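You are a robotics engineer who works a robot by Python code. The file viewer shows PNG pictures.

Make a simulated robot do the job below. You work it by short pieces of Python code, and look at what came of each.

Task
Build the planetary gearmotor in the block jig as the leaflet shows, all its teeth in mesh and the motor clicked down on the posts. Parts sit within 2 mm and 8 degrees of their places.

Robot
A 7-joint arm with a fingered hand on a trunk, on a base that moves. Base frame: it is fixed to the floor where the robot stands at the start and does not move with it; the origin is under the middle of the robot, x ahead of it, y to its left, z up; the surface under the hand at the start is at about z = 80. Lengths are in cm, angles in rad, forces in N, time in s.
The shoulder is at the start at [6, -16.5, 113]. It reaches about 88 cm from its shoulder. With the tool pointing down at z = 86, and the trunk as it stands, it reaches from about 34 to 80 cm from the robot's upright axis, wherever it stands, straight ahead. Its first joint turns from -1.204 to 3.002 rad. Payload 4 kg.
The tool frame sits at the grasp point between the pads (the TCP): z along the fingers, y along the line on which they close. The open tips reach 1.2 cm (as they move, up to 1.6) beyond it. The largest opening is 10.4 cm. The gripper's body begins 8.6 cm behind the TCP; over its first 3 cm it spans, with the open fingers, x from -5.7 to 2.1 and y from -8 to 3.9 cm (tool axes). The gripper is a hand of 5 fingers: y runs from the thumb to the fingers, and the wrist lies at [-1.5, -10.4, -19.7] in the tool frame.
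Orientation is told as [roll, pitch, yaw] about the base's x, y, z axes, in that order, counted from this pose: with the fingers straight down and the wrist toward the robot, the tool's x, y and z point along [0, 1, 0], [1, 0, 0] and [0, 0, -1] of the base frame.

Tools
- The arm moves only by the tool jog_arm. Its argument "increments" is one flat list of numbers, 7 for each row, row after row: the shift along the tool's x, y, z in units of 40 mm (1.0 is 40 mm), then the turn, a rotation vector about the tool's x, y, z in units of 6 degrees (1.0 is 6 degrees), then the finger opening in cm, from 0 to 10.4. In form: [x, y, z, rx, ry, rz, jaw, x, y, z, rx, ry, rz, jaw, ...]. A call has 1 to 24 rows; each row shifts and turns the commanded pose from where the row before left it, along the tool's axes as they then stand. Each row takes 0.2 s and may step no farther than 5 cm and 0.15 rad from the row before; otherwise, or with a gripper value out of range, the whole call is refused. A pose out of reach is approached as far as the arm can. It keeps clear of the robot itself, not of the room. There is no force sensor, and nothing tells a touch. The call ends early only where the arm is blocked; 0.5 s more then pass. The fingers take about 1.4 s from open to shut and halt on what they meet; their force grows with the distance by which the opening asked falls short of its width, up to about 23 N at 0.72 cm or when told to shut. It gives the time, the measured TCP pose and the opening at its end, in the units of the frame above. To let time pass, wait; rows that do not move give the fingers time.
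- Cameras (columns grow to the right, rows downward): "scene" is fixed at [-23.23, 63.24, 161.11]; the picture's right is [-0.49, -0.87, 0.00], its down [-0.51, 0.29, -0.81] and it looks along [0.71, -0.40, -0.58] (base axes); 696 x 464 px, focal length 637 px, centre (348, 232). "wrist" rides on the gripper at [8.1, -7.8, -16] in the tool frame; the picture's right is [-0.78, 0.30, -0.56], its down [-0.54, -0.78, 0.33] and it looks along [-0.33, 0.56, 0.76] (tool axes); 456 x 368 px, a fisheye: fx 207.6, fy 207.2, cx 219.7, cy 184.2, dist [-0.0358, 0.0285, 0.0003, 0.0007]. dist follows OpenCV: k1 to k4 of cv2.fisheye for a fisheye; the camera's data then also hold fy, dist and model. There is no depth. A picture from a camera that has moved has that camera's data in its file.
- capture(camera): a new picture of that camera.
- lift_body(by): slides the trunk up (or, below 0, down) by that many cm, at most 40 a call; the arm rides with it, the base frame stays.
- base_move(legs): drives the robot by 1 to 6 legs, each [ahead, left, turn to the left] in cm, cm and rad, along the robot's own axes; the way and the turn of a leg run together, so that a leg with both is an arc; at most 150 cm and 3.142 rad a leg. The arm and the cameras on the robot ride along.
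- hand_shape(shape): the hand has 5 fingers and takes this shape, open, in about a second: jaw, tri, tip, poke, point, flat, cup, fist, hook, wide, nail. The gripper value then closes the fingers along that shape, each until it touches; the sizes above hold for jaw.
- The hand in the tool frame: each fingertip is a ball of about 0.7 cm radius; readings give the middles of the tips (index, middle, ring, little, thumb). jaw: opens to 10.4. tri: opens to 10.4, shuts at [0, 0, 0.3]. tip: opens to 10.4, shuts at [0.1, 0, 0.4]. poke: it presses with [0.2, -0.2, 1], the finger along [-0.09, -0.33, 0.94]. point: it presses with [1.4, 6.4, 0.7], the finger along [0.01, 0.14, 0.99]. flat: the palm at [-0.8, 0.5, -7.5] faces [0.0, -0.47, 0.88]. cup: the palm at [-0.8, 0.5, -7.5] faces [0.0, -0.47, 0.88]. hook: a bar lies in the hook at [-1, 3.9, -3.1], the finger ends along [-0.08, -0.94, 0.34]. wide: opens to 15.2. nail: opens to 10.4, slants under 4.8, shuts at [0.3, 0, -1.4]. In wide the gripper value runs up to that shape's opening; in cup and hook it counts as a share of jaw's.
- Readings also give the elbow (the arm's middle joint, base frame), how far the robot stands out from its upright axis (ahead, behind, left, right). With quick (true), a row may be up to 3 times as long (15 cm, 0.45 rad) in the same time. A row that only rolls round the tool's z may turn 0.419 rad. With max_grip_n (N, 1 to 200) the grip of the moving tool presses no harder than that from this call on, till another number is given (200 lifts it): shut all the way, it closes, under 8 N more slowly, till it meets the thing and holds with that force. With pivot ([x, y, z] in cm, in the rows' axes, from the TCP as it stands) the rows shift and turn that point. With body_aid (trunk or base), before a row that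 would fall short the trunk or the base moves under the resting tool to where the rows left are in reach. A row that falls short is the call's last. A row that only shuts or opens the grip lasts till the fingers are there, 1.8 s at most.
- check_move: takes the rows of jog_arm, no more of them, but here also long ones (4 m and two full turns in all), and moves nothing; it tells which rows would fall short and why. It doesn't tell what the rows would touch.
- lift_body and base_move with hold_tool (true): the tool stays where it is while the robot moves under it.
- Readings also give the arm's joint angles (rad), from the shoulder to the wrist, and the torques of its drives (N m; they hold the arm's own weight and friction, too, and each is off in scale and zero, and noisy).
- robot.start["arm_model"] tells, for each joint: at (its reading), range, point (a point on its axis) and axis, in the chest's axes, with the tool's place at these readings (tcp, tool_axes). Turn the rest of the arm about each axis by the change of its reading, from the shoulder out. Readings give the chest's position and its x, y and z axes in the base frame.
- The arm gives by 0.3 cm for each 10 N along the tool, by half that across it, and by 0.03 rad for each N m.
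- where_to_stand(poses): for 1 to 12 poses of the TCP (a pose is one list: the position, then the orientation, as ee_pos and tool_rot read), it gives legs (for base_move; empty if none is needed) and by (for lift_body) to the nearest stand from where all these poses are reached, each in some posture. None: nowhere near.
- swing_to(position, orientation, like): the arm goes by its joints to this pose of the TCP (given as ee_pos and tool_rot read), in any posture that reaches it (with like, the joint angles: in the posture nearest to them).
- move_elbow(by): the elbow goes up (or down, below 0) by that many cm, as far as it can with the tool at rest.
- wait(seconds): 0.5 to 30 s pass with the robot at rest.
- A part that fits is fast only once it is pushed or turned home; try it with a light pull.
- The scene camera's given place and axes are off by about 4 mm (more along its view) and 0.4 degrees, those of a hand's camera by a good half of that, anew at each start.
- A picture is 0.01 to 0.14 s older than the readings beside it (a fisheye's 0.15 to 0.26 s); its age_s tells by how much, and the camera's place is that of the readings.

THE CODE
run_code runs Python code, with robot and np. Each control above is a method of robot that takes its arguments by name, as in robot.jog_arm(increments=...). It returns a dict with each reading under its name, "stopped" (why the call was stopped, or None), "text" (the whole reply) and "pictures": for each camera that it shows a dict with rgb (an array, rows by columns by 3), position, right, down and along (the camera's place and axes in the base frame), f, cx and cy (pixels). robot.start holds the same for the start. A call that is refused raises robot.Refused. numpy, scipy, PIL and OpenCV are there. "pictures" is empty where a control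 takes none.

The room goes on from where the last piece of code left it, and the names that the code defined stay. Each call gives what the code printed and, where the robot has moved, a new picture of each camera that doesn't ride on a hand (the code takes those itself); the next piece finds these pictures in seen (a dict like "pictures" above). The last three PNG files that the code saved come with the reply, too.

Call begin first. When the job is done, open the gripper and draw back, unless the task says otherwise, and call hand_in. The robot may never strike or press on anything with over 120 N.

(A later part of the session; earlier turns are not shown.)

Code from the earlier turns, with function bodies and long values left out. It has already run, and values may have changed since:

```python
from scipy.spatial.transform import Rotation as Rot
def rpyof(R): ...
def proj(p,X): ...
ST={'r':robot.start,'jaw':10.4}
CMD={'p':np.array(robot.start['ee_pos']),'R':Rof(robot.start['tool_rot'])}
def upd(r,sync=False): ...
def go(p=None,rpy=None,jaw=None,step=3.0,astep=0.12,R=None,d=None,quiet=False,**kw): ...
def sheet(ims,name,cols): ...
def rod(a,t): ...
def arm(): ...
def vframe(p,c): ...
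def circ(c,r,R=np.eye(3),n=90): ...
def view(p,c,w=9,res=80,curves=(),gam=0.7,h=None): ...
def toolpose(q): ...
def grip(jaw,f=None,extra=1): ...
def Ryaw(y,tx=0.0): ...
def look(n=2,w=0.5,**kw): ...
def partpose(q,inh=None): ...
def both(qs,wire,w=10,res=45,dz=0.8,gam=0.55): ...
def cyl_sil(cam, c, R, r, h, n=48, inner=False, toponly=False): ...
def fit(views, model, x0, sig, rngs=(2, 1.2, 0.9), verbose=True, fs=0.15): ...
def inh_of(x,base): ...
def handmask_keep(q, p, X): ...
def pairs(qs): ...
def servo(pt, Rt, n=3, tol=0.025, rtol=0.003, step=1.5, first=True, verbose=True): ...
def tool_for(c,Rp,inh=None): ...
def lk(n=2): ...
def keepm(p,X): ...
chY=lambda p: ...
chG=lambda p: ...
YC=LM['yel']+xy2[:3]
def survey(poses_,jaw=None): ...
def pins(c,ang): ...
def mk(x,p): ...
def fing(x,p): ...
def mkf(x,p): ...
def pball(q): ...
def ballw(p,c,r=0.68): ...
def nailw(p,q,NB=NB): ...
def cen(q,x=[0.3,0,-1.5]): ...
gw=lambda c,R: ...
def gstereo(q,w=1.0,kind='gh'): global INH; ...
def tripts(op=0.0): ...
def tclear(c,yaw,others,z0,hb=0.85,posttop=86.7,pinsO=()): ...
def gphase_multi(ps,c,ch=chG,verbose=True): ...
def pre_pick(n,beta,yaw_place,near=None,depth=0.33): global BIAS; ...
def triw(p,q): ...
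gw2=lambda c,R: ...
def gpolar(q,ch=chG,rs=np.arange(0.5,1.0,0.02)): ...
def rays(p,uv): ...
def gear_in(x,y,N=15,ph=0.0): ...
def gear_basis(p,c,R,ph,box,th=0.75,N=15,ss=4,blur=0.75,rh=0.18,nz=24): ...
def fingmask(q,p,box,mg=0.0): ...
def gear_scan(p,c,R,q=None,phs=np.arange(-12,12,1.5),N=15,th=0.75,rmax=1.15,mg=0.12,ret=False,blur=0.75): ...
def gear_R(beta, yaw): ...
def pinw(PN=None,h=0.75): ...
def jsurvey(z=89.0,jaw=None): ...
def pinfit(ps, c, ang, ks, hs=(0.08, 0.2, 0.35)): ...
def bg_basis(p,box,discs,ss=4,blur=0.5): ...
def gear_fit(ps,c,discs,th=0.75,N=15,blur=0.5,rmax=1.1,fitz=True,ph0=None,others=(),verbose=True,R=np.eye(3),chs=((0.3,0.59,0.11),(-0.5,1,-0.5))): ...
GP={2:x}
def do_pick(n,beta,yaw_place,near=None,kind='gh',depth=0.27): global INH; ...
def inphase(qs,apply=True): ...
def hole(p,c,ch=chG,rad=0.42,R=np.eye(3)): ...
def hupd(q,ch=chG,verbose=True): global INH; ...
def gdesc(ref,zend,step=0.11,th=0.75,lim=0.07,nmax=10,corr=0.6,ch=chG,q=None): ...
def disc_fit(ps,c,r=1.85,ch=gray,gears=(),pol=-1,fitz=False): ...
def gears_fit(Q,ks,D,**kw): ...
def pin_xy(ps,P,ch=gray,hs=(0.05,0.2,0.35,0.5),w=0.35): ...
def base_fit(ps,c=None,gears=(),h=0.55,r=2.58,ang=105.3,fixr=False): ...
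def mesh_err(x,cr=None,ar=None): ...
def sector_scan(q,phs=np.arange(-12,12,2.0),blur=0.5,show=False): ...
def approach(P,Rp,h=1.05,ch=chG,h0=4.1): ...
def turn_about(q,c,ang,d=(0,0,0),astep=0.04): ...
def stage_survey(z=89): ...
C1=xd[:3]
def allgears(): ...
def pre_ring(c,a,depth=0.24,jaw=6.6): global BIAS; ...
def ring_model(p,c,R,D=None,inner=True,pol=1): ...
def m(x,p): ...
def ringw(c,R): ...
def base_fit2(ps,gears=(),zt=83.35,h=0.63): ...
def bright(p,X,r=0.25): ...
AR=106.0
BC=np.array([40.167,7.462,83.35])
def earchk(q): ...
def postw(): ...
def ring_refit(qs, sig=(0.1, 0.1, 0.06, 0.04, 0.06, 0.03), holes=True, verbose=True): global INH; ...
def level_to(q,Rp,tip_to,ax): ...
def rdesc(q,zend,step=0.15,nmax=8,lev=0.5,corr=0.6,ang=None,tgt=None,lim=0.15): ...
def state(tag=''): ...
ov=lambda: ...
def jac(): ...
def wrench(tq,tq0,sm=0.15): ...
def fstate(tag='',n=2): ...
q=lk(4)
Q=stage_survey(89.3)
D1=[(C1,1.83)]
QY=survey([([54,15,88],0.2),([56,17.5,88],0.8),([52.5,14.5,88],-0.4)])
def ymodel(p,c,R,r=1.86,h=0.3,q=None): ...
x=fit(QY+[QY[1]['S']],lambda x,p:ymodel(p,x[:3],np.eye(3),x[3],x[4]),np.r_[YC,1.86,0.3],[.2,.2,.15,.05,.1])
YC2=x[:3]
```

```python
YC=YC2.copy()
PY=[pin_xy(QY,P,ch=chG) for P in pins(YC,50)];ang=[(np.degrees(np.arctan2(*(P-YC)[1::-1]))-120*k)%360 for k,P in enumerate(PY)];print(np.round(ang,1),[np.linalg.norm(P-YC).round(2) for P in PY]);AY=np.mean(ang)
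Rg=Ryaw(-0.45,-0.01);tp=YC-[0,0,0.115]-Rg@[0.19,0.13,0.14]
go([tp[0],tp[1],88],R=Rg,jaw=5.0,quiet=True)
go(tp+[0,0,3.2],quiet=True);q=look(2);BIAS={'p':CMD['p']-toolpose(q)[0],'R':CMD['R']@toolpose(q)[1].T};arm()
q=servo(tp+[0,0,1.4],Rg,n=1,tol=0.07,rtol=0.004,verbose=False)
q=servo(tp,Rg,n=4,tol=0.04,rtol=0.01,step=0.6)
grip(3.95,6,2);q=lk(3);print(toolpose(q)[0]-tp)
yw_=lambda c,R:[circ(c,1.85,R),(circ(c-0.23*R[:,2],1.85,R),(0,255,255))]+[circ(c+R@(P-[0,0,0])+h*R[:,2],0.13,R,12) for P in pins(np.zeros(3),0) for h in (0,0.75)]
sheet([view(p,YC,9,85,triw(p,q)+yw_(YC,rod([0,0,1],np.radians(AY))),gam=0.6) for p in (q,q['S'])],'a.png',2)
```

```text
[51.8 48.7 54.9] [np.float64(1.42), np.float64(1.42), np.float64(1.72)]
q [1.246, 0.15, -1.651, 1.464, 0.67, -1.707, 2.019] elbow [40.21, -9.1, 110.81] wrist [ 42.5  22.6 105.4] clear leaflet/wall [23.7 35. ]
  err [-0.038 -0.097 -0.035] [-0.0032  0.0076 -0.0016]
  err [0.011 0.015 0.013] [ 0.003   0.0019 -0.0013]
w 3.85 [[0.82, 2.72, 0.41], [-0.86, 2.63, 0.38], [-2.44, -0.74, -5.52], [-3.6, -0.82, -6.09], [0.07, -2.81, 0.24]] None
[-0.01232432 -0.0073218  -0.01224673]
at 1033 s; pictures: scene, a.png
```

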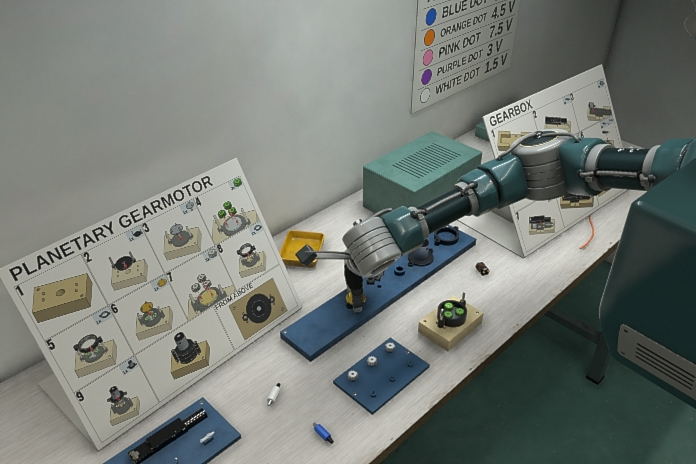

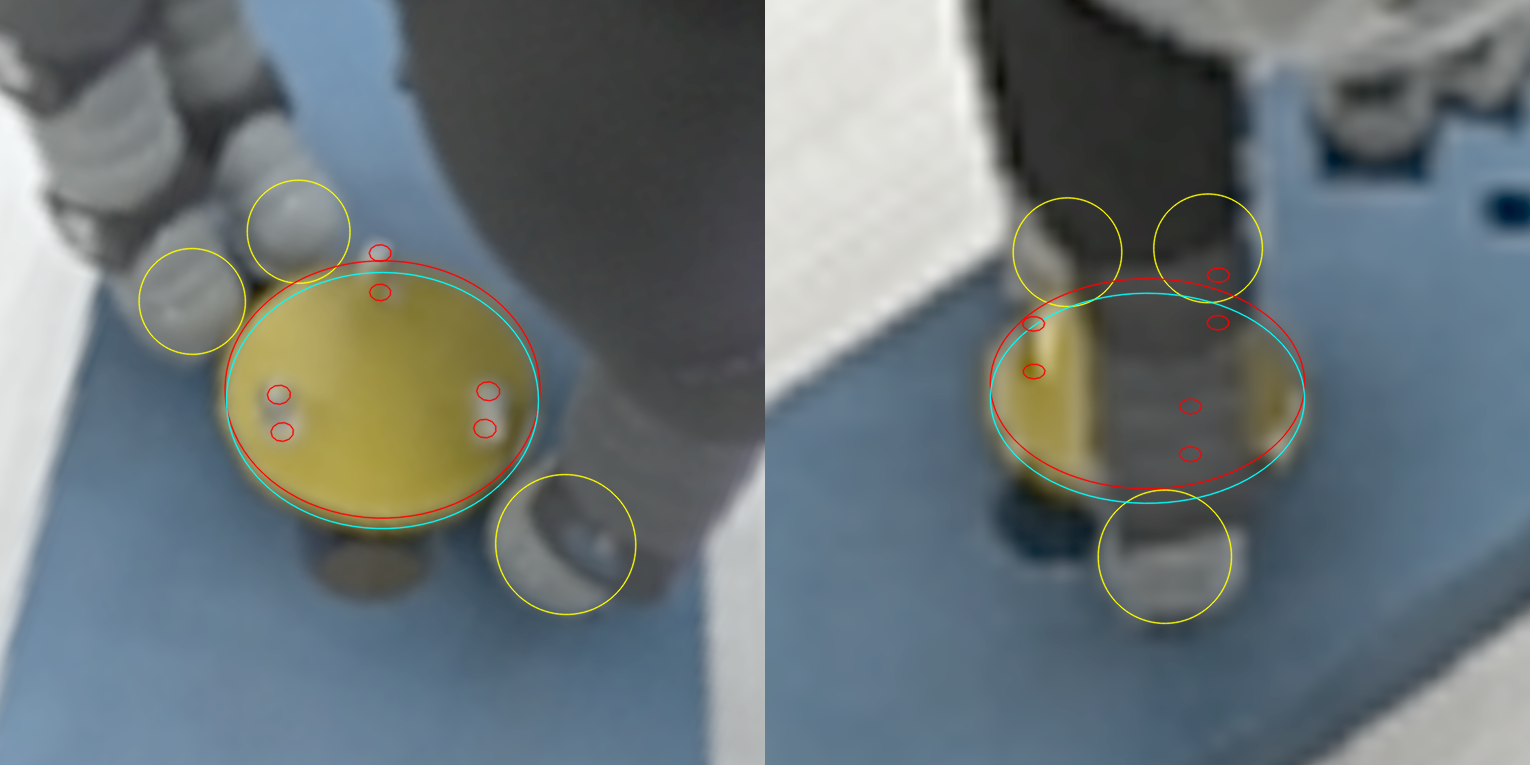

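```python
grip(0,6,3);q0=lk(3);t,R=toolpose(q0);INH={'p':R.T@(YC-t),'R':R.T@rod([0,0,1],np.radians(AY))};print(INH['p'])
go(d=[0,0,0.7],step=0.25,quiet=True);q1=lk(3);print(ST['r']['width'],ST['r']['fingertips'])
sheet(both([q0,q1],yw_,w=7,res=100,dz=0,gam=0.6),'a.png',2)
```

```text
w 3.07 [[0.93, 2.09, 0.41], [-0.9, 2.16, 0.42], [-2.55, -0.75, -6.28], [-3.58, -0.82, -6.83], [0.03, -2.34, 0.29]] None
[0.20333531 0.13973866 0.00929042]
3.07 [[0.93, 2.09, 0.41], [-0.9, 2.16, 0.42], [-2.52, -0.48, -6.55], [-3.71, -0.47, -7.11], [0.03, -2.34, 0.29]]
at 1036 s; pictures: scene, a.png
```

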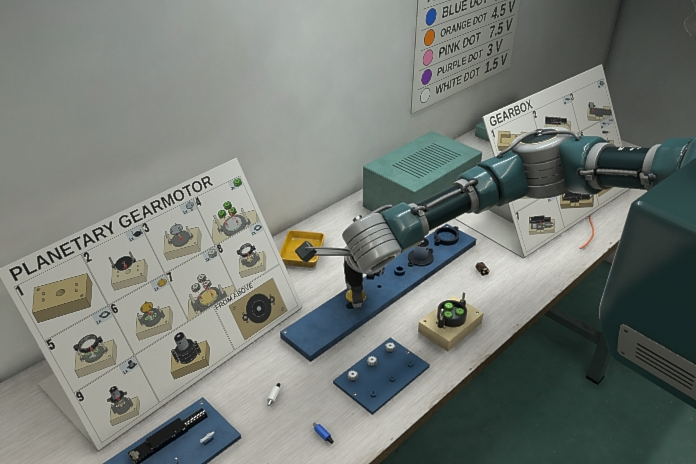

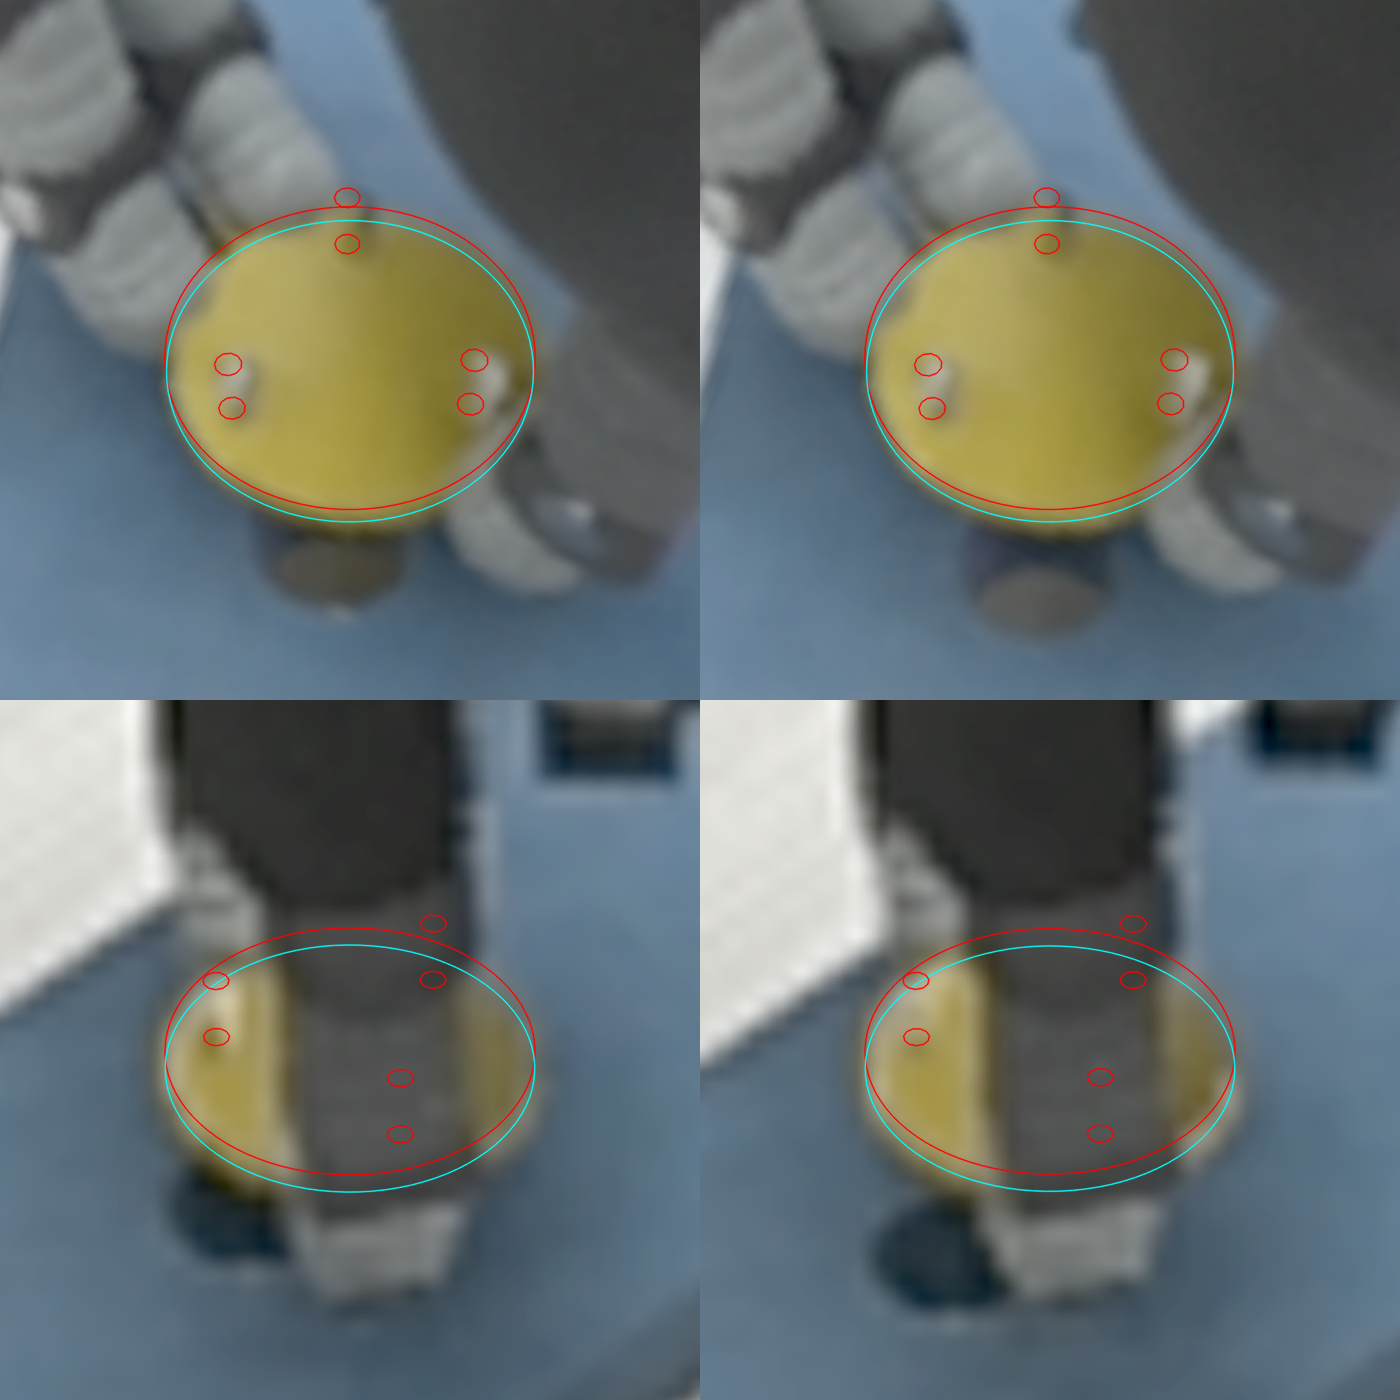

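```python
go(d=[0,0,3.5],step=0.9,quiet=True)
go([49,15,87.5],R=Ryaw(0.9,-0.01),step=1.2,astep=0.08,quiet=True);qa=lk(4)
def ymod2(p,c,R): return ymodel(p,c,R,1.85,0.22,p['W'])
def yrefit(qs,sig=(.15,.15,.08,.05,.05,.001),verbose=True):
    global INH
    I0=dict(INH);x=fit(pairs(qs),lambda x,p:ymod2(p,*partpose(p['W'],inh_of(x,I0))),np.zeros(6),sig,verbose=verbose);INH=inh_of(x,I0);c,R=partpose(qs[-1])
    print('  sun tip',(c-1.25*R[:,2]-SC).round(3),'tilt',R[:2,2].round(3),'ang',np.degrees(np.arctan2(R[1,0],R[0,0])).round(1),'inh',INH['p'].round(3));return c,R
SC=np.r_[np.mean([x[:2] for x in GP.values()],0),83.58];print(SC)
yrefit([qa]);yrefit([qa])
go([47,12,88],R=Ryaw(1.2,-0.01),step=1.2,astep=0.08,quiet=True);qb=lk(4);yrefit([qb])
sheet(both([qa,qb],yw_,w=7,res=100,dz=0,gam=0.6),'a.png',2);print(ST['r']['width'])
```

```text
[40.1941052   7.43928352 83.58      ]
fit n 75 med 0.065 x [-0.043, -0.084, 0.133, -0.006, 0.016, 0.0] sd [0.01, 0.011, 0.017, 0.008, 0.005, 0.001]
  sun tip [9.168 7.344 1.798] tilt [ 0.015 -0.01 ] ang 128.4 inh [0.16  0.056 0.143]
fit n 75 med 0.061 x [-0.004, 0.004, 0.008, -0.0, -0.001, -0.0] sd [0.01, 0.011, 0.017, 0.008, 0.005, 0.001]
  sun tip [9.174 7.344 1.79 ] tilt [ 0.014 -0.01 ] ang 128.4 inh [0.156 0.06  0.15 ]
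fit n 78 med 0.1 x [-0.017, 0.005, -0.004, 0.021, 0.009, -0.0] sd [0.01, 0.011, 0.016, 0.008, 0.006, 0.001]
  sun tip [7.317 4.281 2.275] tilt [0.032 0.01 ] ang 145.7 inh [0.139 0.065 0.146]
2.82
at 1044 s; pictures: scene, a.png
```

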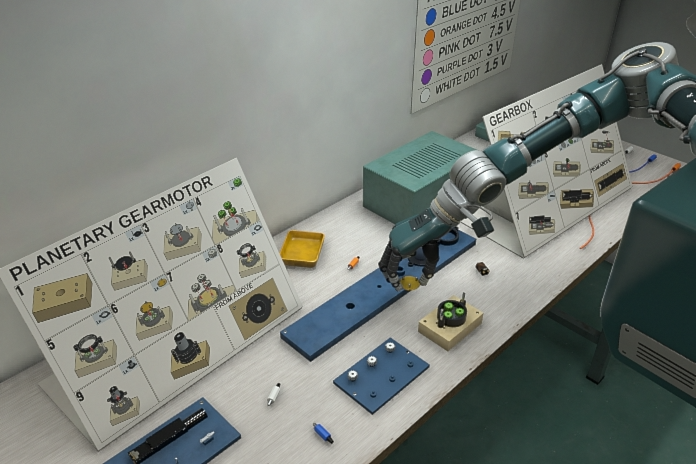

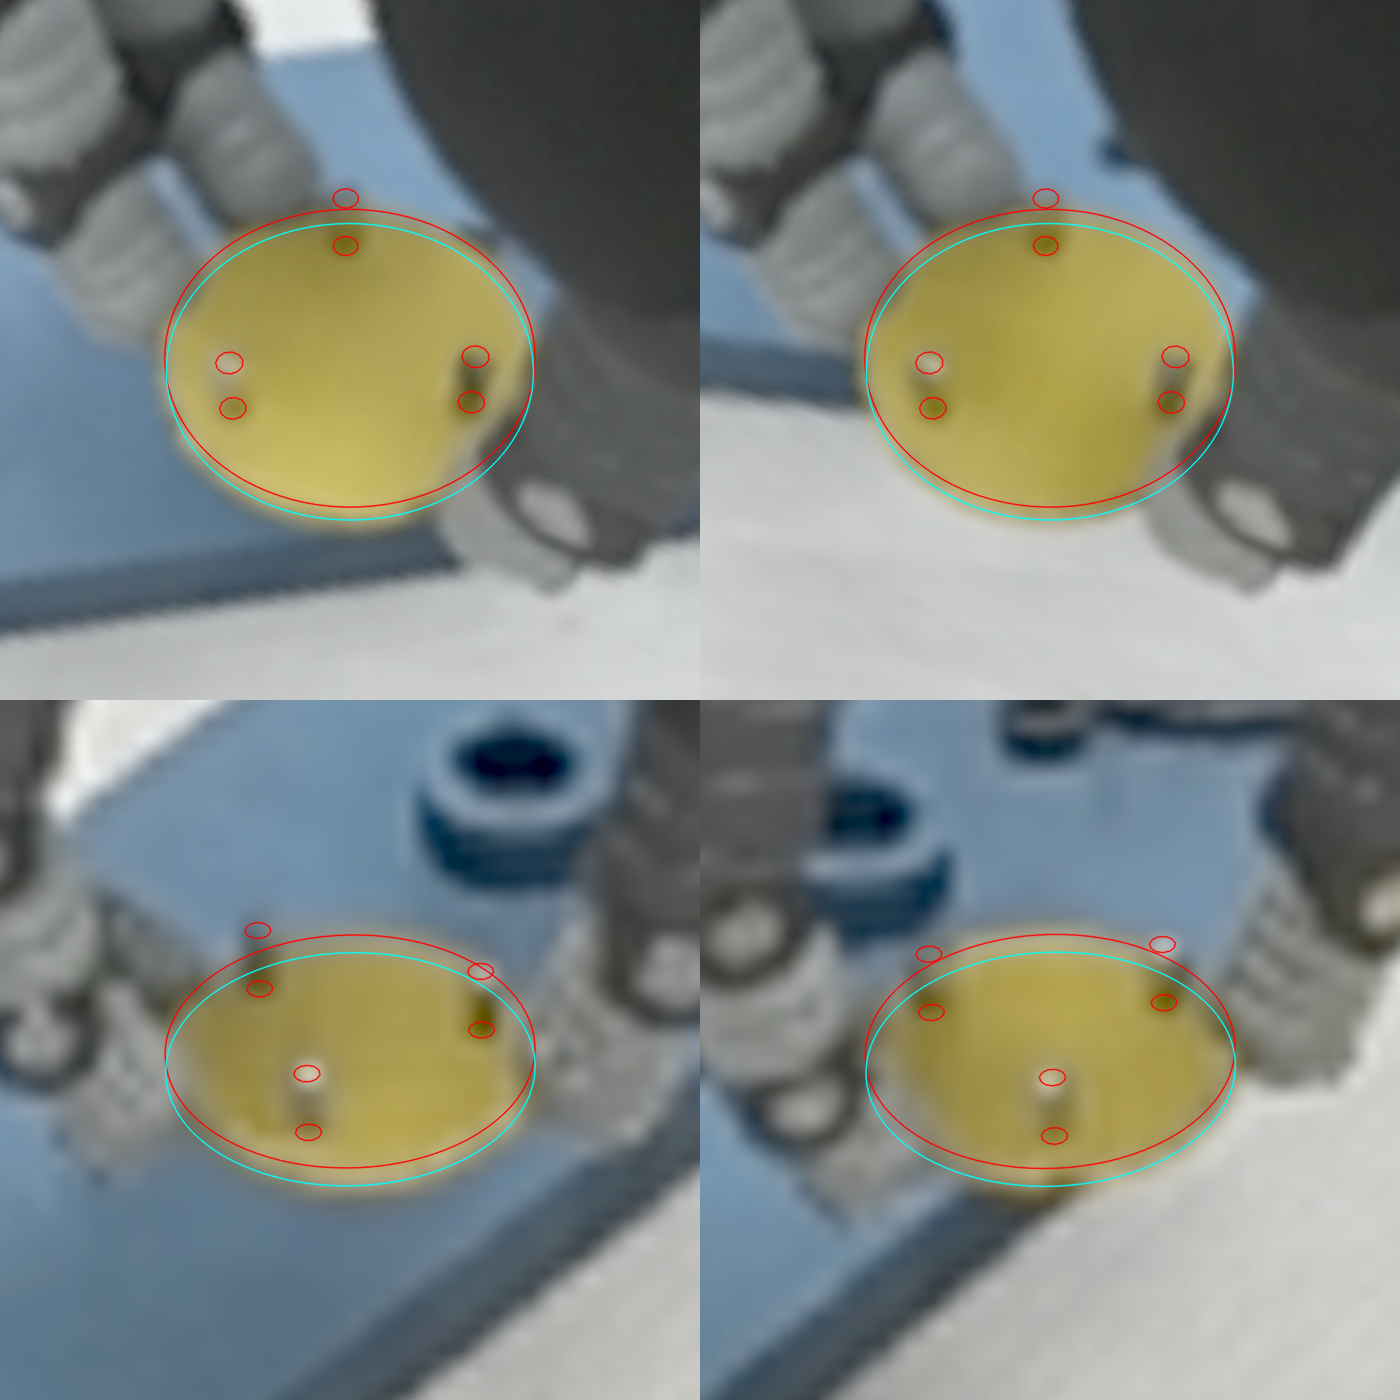

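```python
Rp=rod([0,0,1],np.radians(110.9))
pt,Rt=tool_for(SC+[0,0,1.25+3.7],Rp);print(pt,rpyof(Rt))
t,R=toolpose(qb);b=CMD['p']-t
go([46,11,89.2],R=CMD['R']@R.T@Rt,step=1.0,astep=0.07,quiet=True);go(pt+b,step=1.2,quiet=True)
q=lk(3);yrefit([q])
level_to(q,Rp,SC+[0,0,2.3],1.25);q=lk(3);yrefit([q])
level_to(q,Rp,SC+[0,0,1.2],1.25);q=lk(3);yrefit([q]);arm()
free=np.mean([upd(robot.wait(seconds=0.5))['joint torques'] for i in range(3)],0);print(free)
sheet([view(p,SC+[0,0,2],9,90,yw_(*partpose(q)),gam=0.6) for p in (q,q['S'])],'a.png',2)
```

```text
[40.21105623  7.28819522 88.67758002] [-0.02582518 -0.02783778  0.58344947]
fit n 68 med 0.112 x [-0.006, 0.007, 0.062, -0.006, 0.037, 0.0] sd [0.014, 0.018, 0.023, 0.015, 0.007, 0.001]
  sun tip [-0.174 -0.006  3.713] tilt [ 0.017 -0.032] ang 111.0 inh [0.133 0.072 0.207]
fit n 68 med 0.096 x [-0.007, 0.047, 0.039, 0.029, -0.017, -0.0] sd [0.013, 0.015, 0.023, 0.013, 0.006, 0.001]
  sun tip [-0.028 -0.014  2.273] tilt [0.014 0.028] ang 111.0 inh [0.126 0.119 0.247]
fit n 67 med 0.143 x [0.019, -0.002, 0.011, -0.008, 0.022, 0.0] sd [0.015, 0.018, 0.025, 0.013, 0.007, 0.001]
  sun tip [-0.019  0.038  1.221] tilt [ 0.007 -0.025] ang 111.0 inh [0.145 0.117 0.258]
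q [1.286, 0.791, -1.885, 2.307, 0.342, -1.215, 1.435] elbow [36.51, -29.83, 113.9] wrist [ 30.6   0.5 105.6] clear leaflet/wall [27.9 51.4]
[10.39        1.85333333  4.62333333  2.84       -0.83       -0.01666667
  0.12333333]
at 1053 s; pictures: scene, a.png
```

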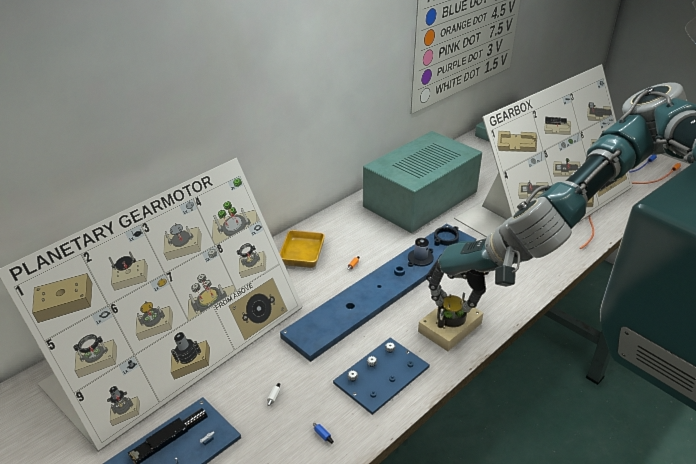

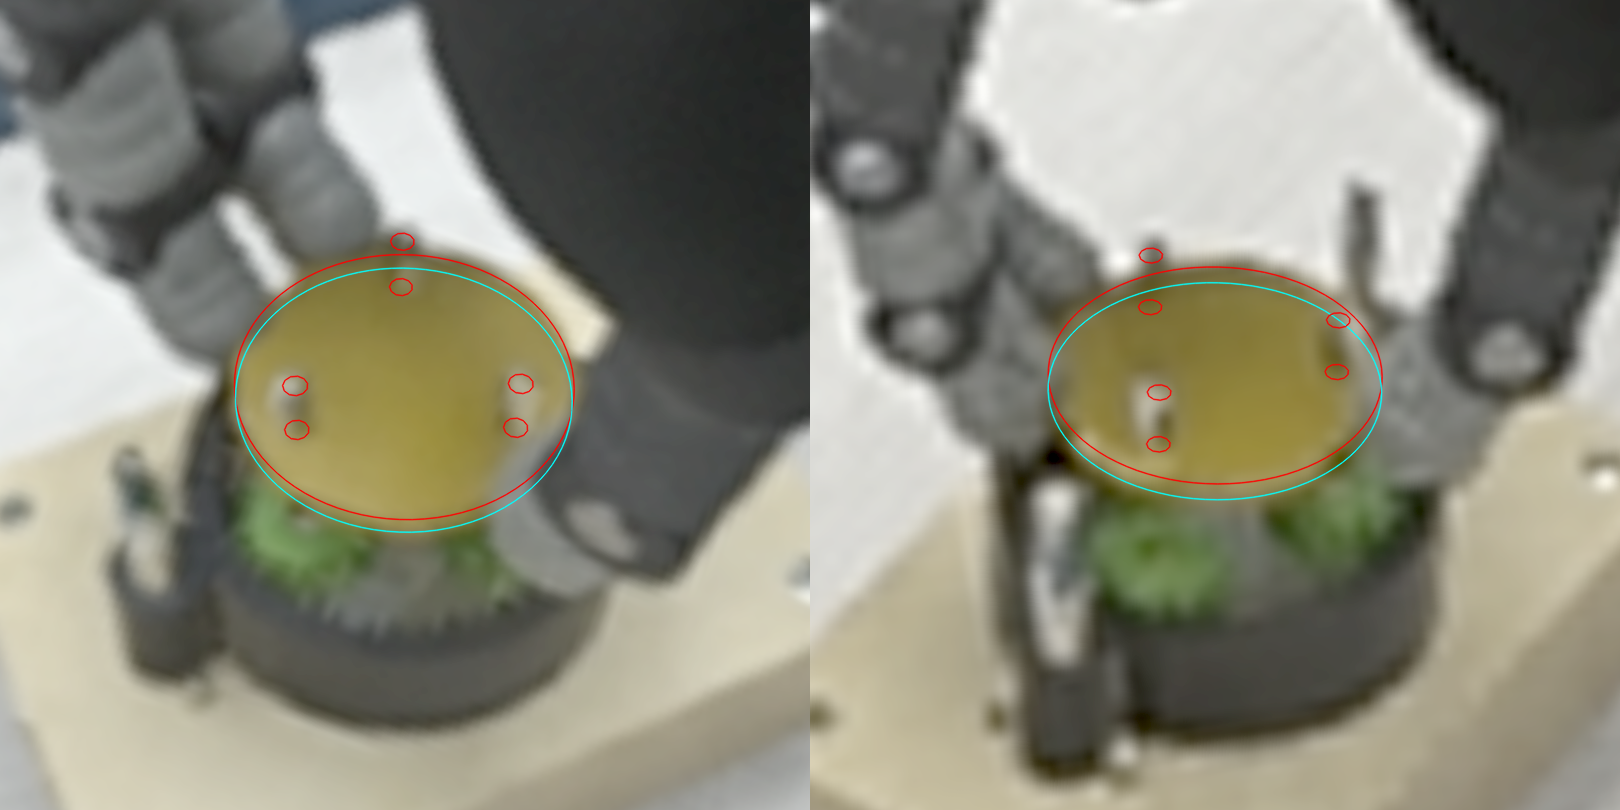

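```python
INH['p']=INH['p']+(0.16-INH['p'][2])*np.array([-0.5,0.485,1]);SGY=(.1,.1,.008,.02,.02,.001)
yrefit([q],SGY)
def force(n=2,sm=0.06):
    T=[upd(robot.wait(seconds=0.5))['joint torques'] for i in range(n)];return wrench(np.mean(T,0),free,sm)
def ydesc(q,zend,step=0.1,nmax=10,flim=1.2,corr=0.7,ang=None,lev=0.4):
    for i in range(nmax):
        c,R=partpose(q);tip=c-1.25*R[:,2]
        if tip[2]-SC[2]<zend+0.04: break
        rv=np.cross(R[:,2],[0,0,1])*lev;e=SC-tip;dz=-min(step,-e[2]-zend+0.01)
        if -e[2]>0.8 and -e[2]+dz<0.82 and np.hypot(*e[:2])>0.06: dz=0
        level_to(q,Rot.from_rotvec(rv).as_matrix()@R,tip+[e[0]*corr,e[1]*corr,dz],1.25);w=force(1);q=lk(2);yrefit([q],SGY,False);print('      cmdz',round(CMD['p'][2]-toolpose(q)[0][2],2),'F',w[:3].round(1))
        if w[2]>flim or np.abs(partpose(q)[1][:2,2]).max()>0.08: print('STOP');break
    return q
q=ydesc(q,0.45,nmax=10)
sheet([view(p,SC+[0,0,1.6],8,100,yw_(*partpose(q)),gam=0.6) for p in (q,q['S'])],'a.png',2)
```

```text
fit n 67 med 0.136 x [-0.0, -0.009, 0.004, 0.002, 0.013, 0.0] sd [0.008, 0.011, 0.008, 0.011, 0.007, 0.001]
  sun tip [-0.11   0.061  1.31 ] tilt [ 0.016 -0.036] ang 111.0 inh [0.194 0.06  0.164]
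  sun tip [-0.007 -0.075  1.187] tilt [-0.032  0.021] ang 110.9 inh [0.198 0.065 0.166]
      cmdz 0.65 F [ 0.2  0.2 -0.3]
  sun tip [0.097 0.003 1.091] tilt [-0.     0.014] ang 110.9 inh [0.171 0.114 0.169]
      cmdz 0.65 F [0.1 0.1 0. ]
  sun tip [ 0.007 -0.016  0.956] tilt [-0.03   0.029] ang 110.8 inh [0.18  0.048 0.168]
      cmdz 0.68 F [ 0.3  0.2 -0.5]
  sun tip [ 0.013 -0.041  0.87 ] tilt [-0.01   0.035] ang 110.8 inh [0.171 0.094 0.168]
      cmdz 0.67 F [ 0.2  0.6 -0.8]
  sun tip [-0.076  0.041  0.838] tilt [-0.01  0.01] ang 110.8 inh [0.167 0.075 0.166]
      cmdz 0.61 F [-0.1 -0.3 -0.1]
  sun tip [0.008 0.018 0.787] tilt [0.021 0.001] ang 110.9 inh [0.168 0.105 0.163]
      cmdz 0.66 F [ 0.2 -0.1 -0. ]
  sun tip [-0.059  0.015  0.75 ] tilt [-0.006 -0.024] ang 110.9 inh [0.149 0.03  0.165]
      cmdz 0.59 F [ 0.1 -0.   0.1]
  sun tip [-0.04  -0.062  0.696] tilt [-0.018 -0.002] ang 110.9 inh [0.148 0.016 0.163]
      cmdz 0.55 F [0.4 0.7 0.8]
  sun tip [ 0.006 -0.038  0.625] tilt [-0.022  0.012] ang 110.8 inh [0.154 0.043 0.163]
      cmdz 0.52 F [-0.5 -0.5  3.2]
STOP
at 1068 s; pictures: scene, a.png
```

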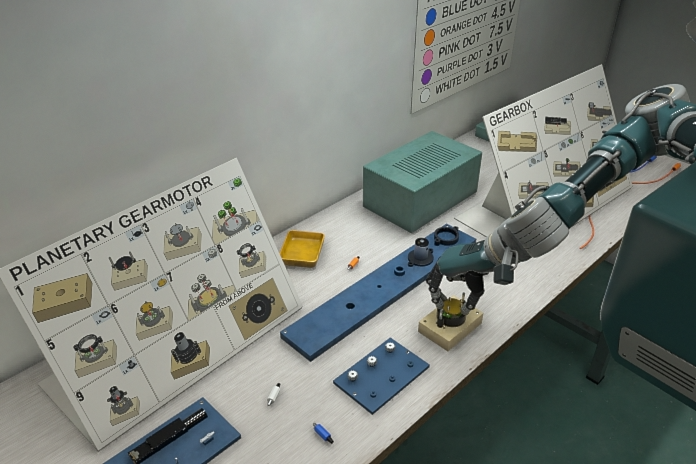

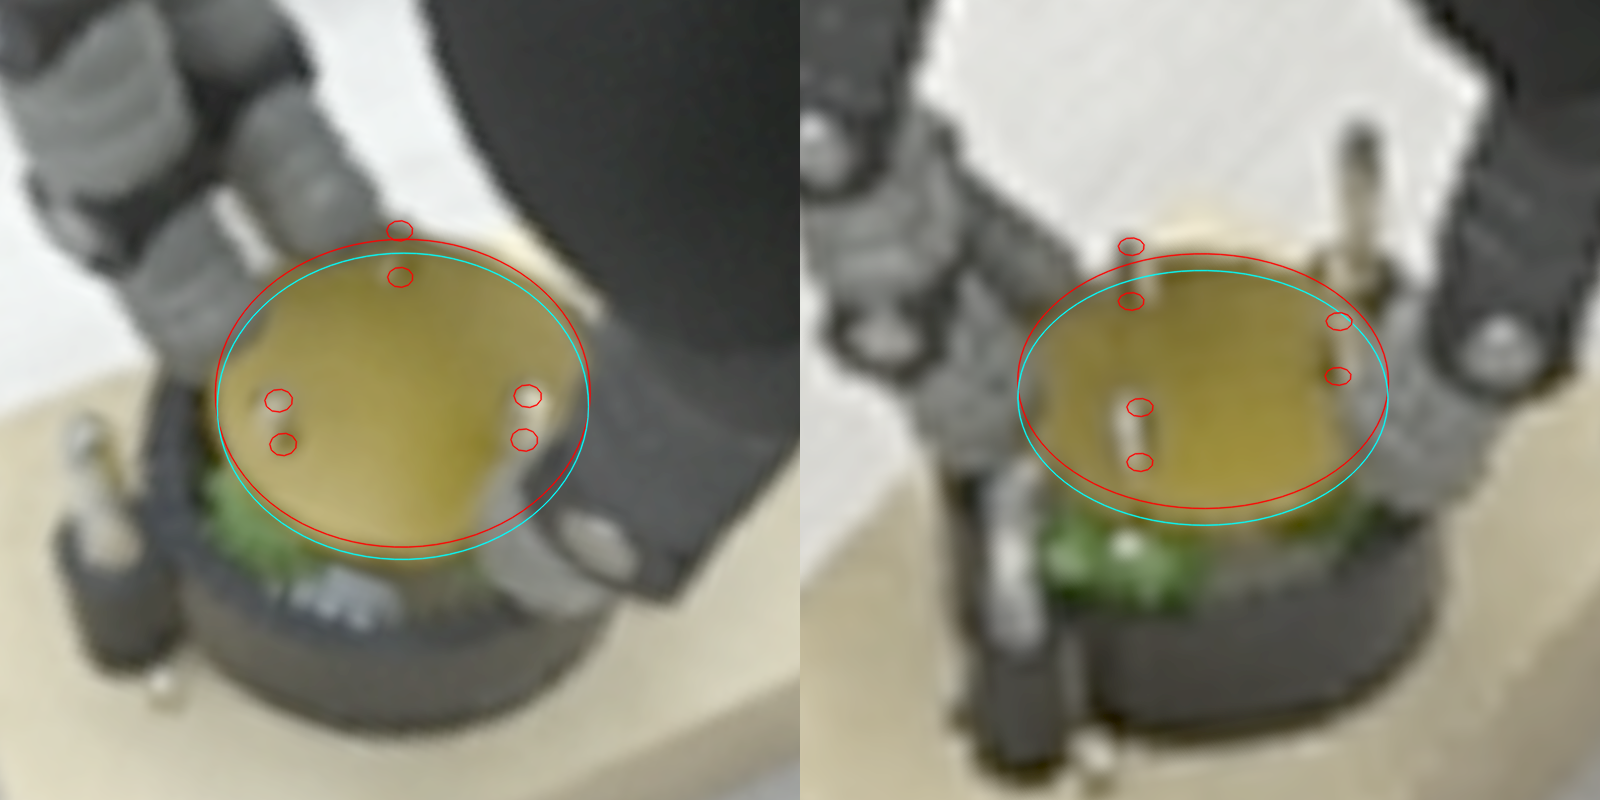

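```python
def ystate(tag=''):
    w=force(1);q=lk(2);yrefit([q],SGY,False);print('     ',tag,'cmdz',round(CMD['p'][2]-toolpose(q)[0][2],2),'F',w[:3].round(1),'M',w[3:].round(0));q['w']=w;return q
for i,ang in enumerate((5,5,5,5)):
    c,R=partpose(q);e=SC-(c-1.25*R[:,2]);turn_about(q,c,np.radians(ang),d=(e[0]*0.6,e[1]*0.6,0.03 if i==0 else 0),astep=0.03);q=ystate(str(ang))
    if q['w'][2]<0.6: break
sheet([view(p,SC+[0,0,1.6],8,100,yw_(*partpose(q)),gam=0.6) for p in (q,q['S'])],'a.png',2)
```

```text
sun tip [-0.029  0.045  0.684] tilt [-0.026  0.02 ] ang 115.6 inh [0.158 0.041 0.162]
      5 cmdz 0.49 F [0.4 1.2 1. ] M [ 4. -3. -3.]
  sun tip [0.105 0.032 0.654] tilt [-0.037  0.012] ang 120.7 inh [0.15  0.059 0.162]
      5 cmdz 0.53 F [-0.7 -0.5  3.7] M [ 1. -5. -4.]
  sun tip [0.04  0.045 0.638] tilt [-0.028  0.03 ] ang 125.9 inh [0.17  0.071 0.165]
      5 cmdz 0.54 F [0.  0.9 3.8] M [  3.  -8. -11.]
  sun tip [ 0.061 -0.049  0.623] tilt [-0.044  0.043] ang 130.8 inh [0.173 0.082 0.166]
      5 cmdz 0.55 F [-0.4 -1.   1.7] M [ 0. -9. -3.]
at 1079 s; pictures: scene, a.png
```

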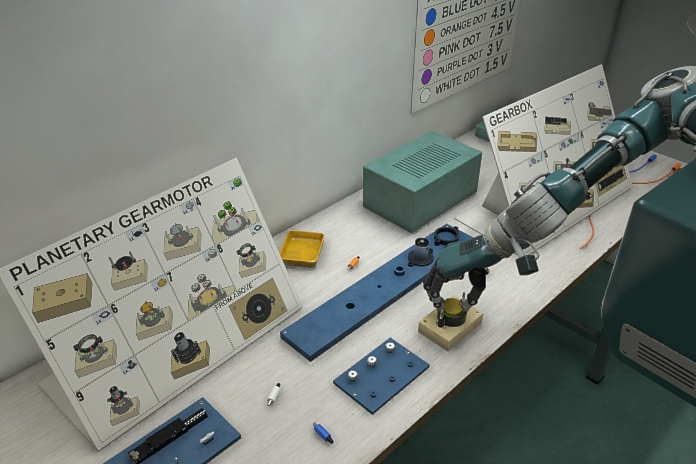

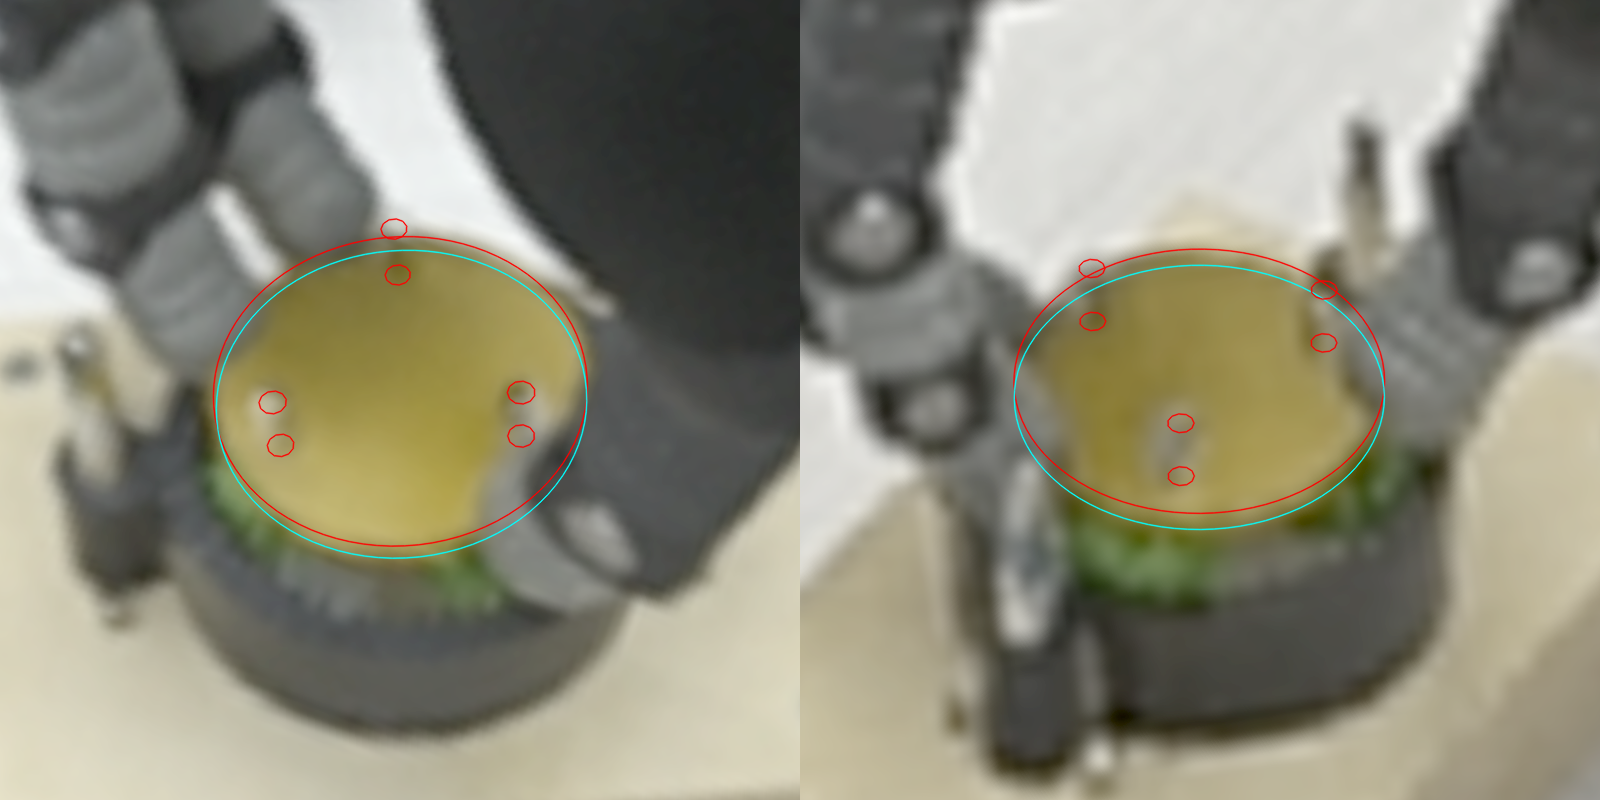

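```python
go(d=[0,0,0.06],quiet=True);qa=ystate();qa=lk(6)
c,R=partpose(qa);turn_about(qa,c,np.radians(-35),d=(*(0.6*(SC-(c-1.25*R[:,2]))[:2]),0),astep=0.04);qb=ystate('-35');qb=lk(6)
def gov(da):
    o=[]
    for x in GP.values():
        g=SC*[1,1,0]+rod([0,0,1],np.radians(da))@(x[:3]-SC*[1,1,0]);o+=[circ(g,0.8),circ(g,0.15)]
    return o
sheet([view(p,SC+[0,0,0.8],6.5,110,gov(0),gam=0.6) for p in (qa,qb,qa['S'],qb['S'])],'a.png',2)
```

```text
sun tip [-0.028  0.004  0.627] tilt [-0.052  0.035] ang 130.8 inh [0.203 0.058 0.166]
       cmdz 0.61 F [ 1.4 -0.8  1.8] M [  3. -10.  -8.]
  sun tip [-0.381 -0.18   0.64 ] tilt [-0.044  0.053] ang 95.9 inh [ 0.235 -0.215  0.167]
      -35 cmdz 0.58 F [0.7 3.4 0.4] M [ 0.  5. -2.]
at 1088 s; pictures: scene, a.png
```

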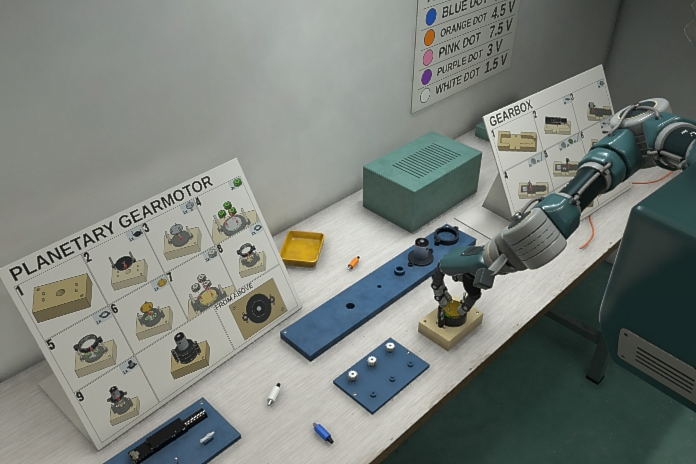

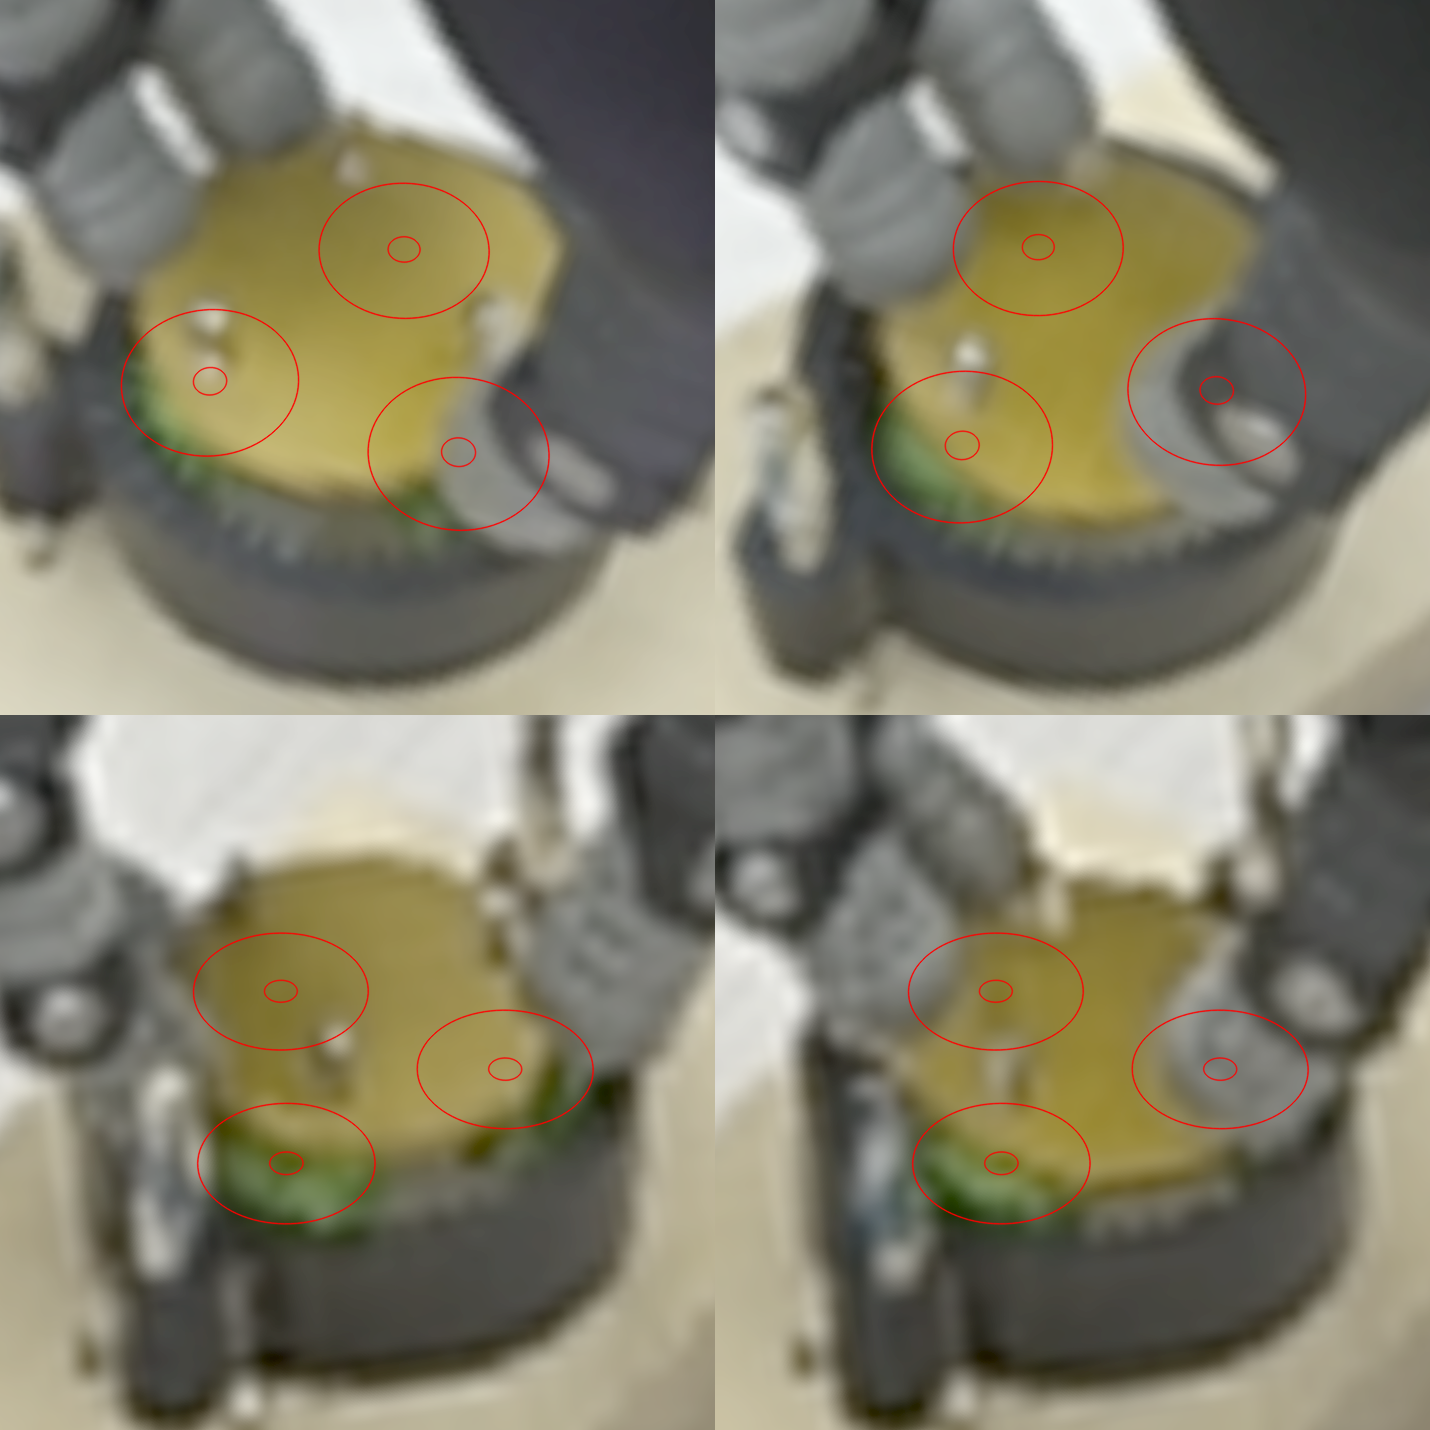

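```python
print(ST['r']['width'],ST['r']['fingertips'])
grip(4.2,None,2);go(d=[0,0,1.0],step=0.4,quiet=True);go(d=[0,0,3.3],quiet=True);grip(1.5,None,2)
Q=stage_survey(89.5);QJ=Q
def yfit(ps,c,gears=(),tilt=True):
    def model(x,p):
        R=Rot.from_rotvec([x[3],x[4],0]).as_matrix();o=ymodel(p,x[:3],R,1.85,0.22)[0];X=o[0];keep=keepm(p,X);uv=proj(p,X);sc=np.linalg.norm(proj(p,c+0.1*vframe(p,c)[1])-proj(p,c))/0.1
        for g in gears: keep&=np.linalg.norm(uv-proj(p,g[:3]-[0,0,0.35]),axis=1)>sc*1.15
        return [o[:6]+(keep,)]
    return fit(ps,model,np.r_[c,0,0],[.3,.3,.4,.1 if tilt else .001,.1 if tilt else .001],rngs=(3,2,1.2,0.9))
x=yfit(Q+[Q[3]['S']],SC+[0,0,1.3]);print((x[:3]-SC).round(3),x[3:].round(3));C2=x[:3]
sheet([view(p,BC+[0,0,1.3],8,85,[circ(C2,1.85)],gam=0.7) for p in Q[:3]+[Q[3]['S']]],'a.png',2)
```

```text
2.21 [[0.86, 1.52, 0.32], [-0.86, 1.77, 0.4], [-2.44, -0.4, -6.5], [-3.54, -0.52, -7.08], [0.07, -1.72, 0.33]]
w 4.4 [[0.93, 2.78, 0.34], [-0.84, 2.87, 0.37], [-2.56, -0.65, -5.45], [-3.52, -0.91, -6.17], [-0.03, -2.94, 0.19]] None
w 1.63 [[0.77, 1.52, 0.34], [-0.83, 1.49, 0.38], [-2.56, -0.65, -5.45], [-3.59, -0.82, -6.12], [-0.01, -1.64, 0.3]] None
fit n 355 med 0.144 x [40.176, 7.375, 84.954, 0.017, -0.03] sd [0.004, 0.004, 0.01, 0.009, 0.008]
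[-0.018 -0.064  1.374] [ 0.017 -0.03 ]
at 1102 s; pictures: scene, a.png
```

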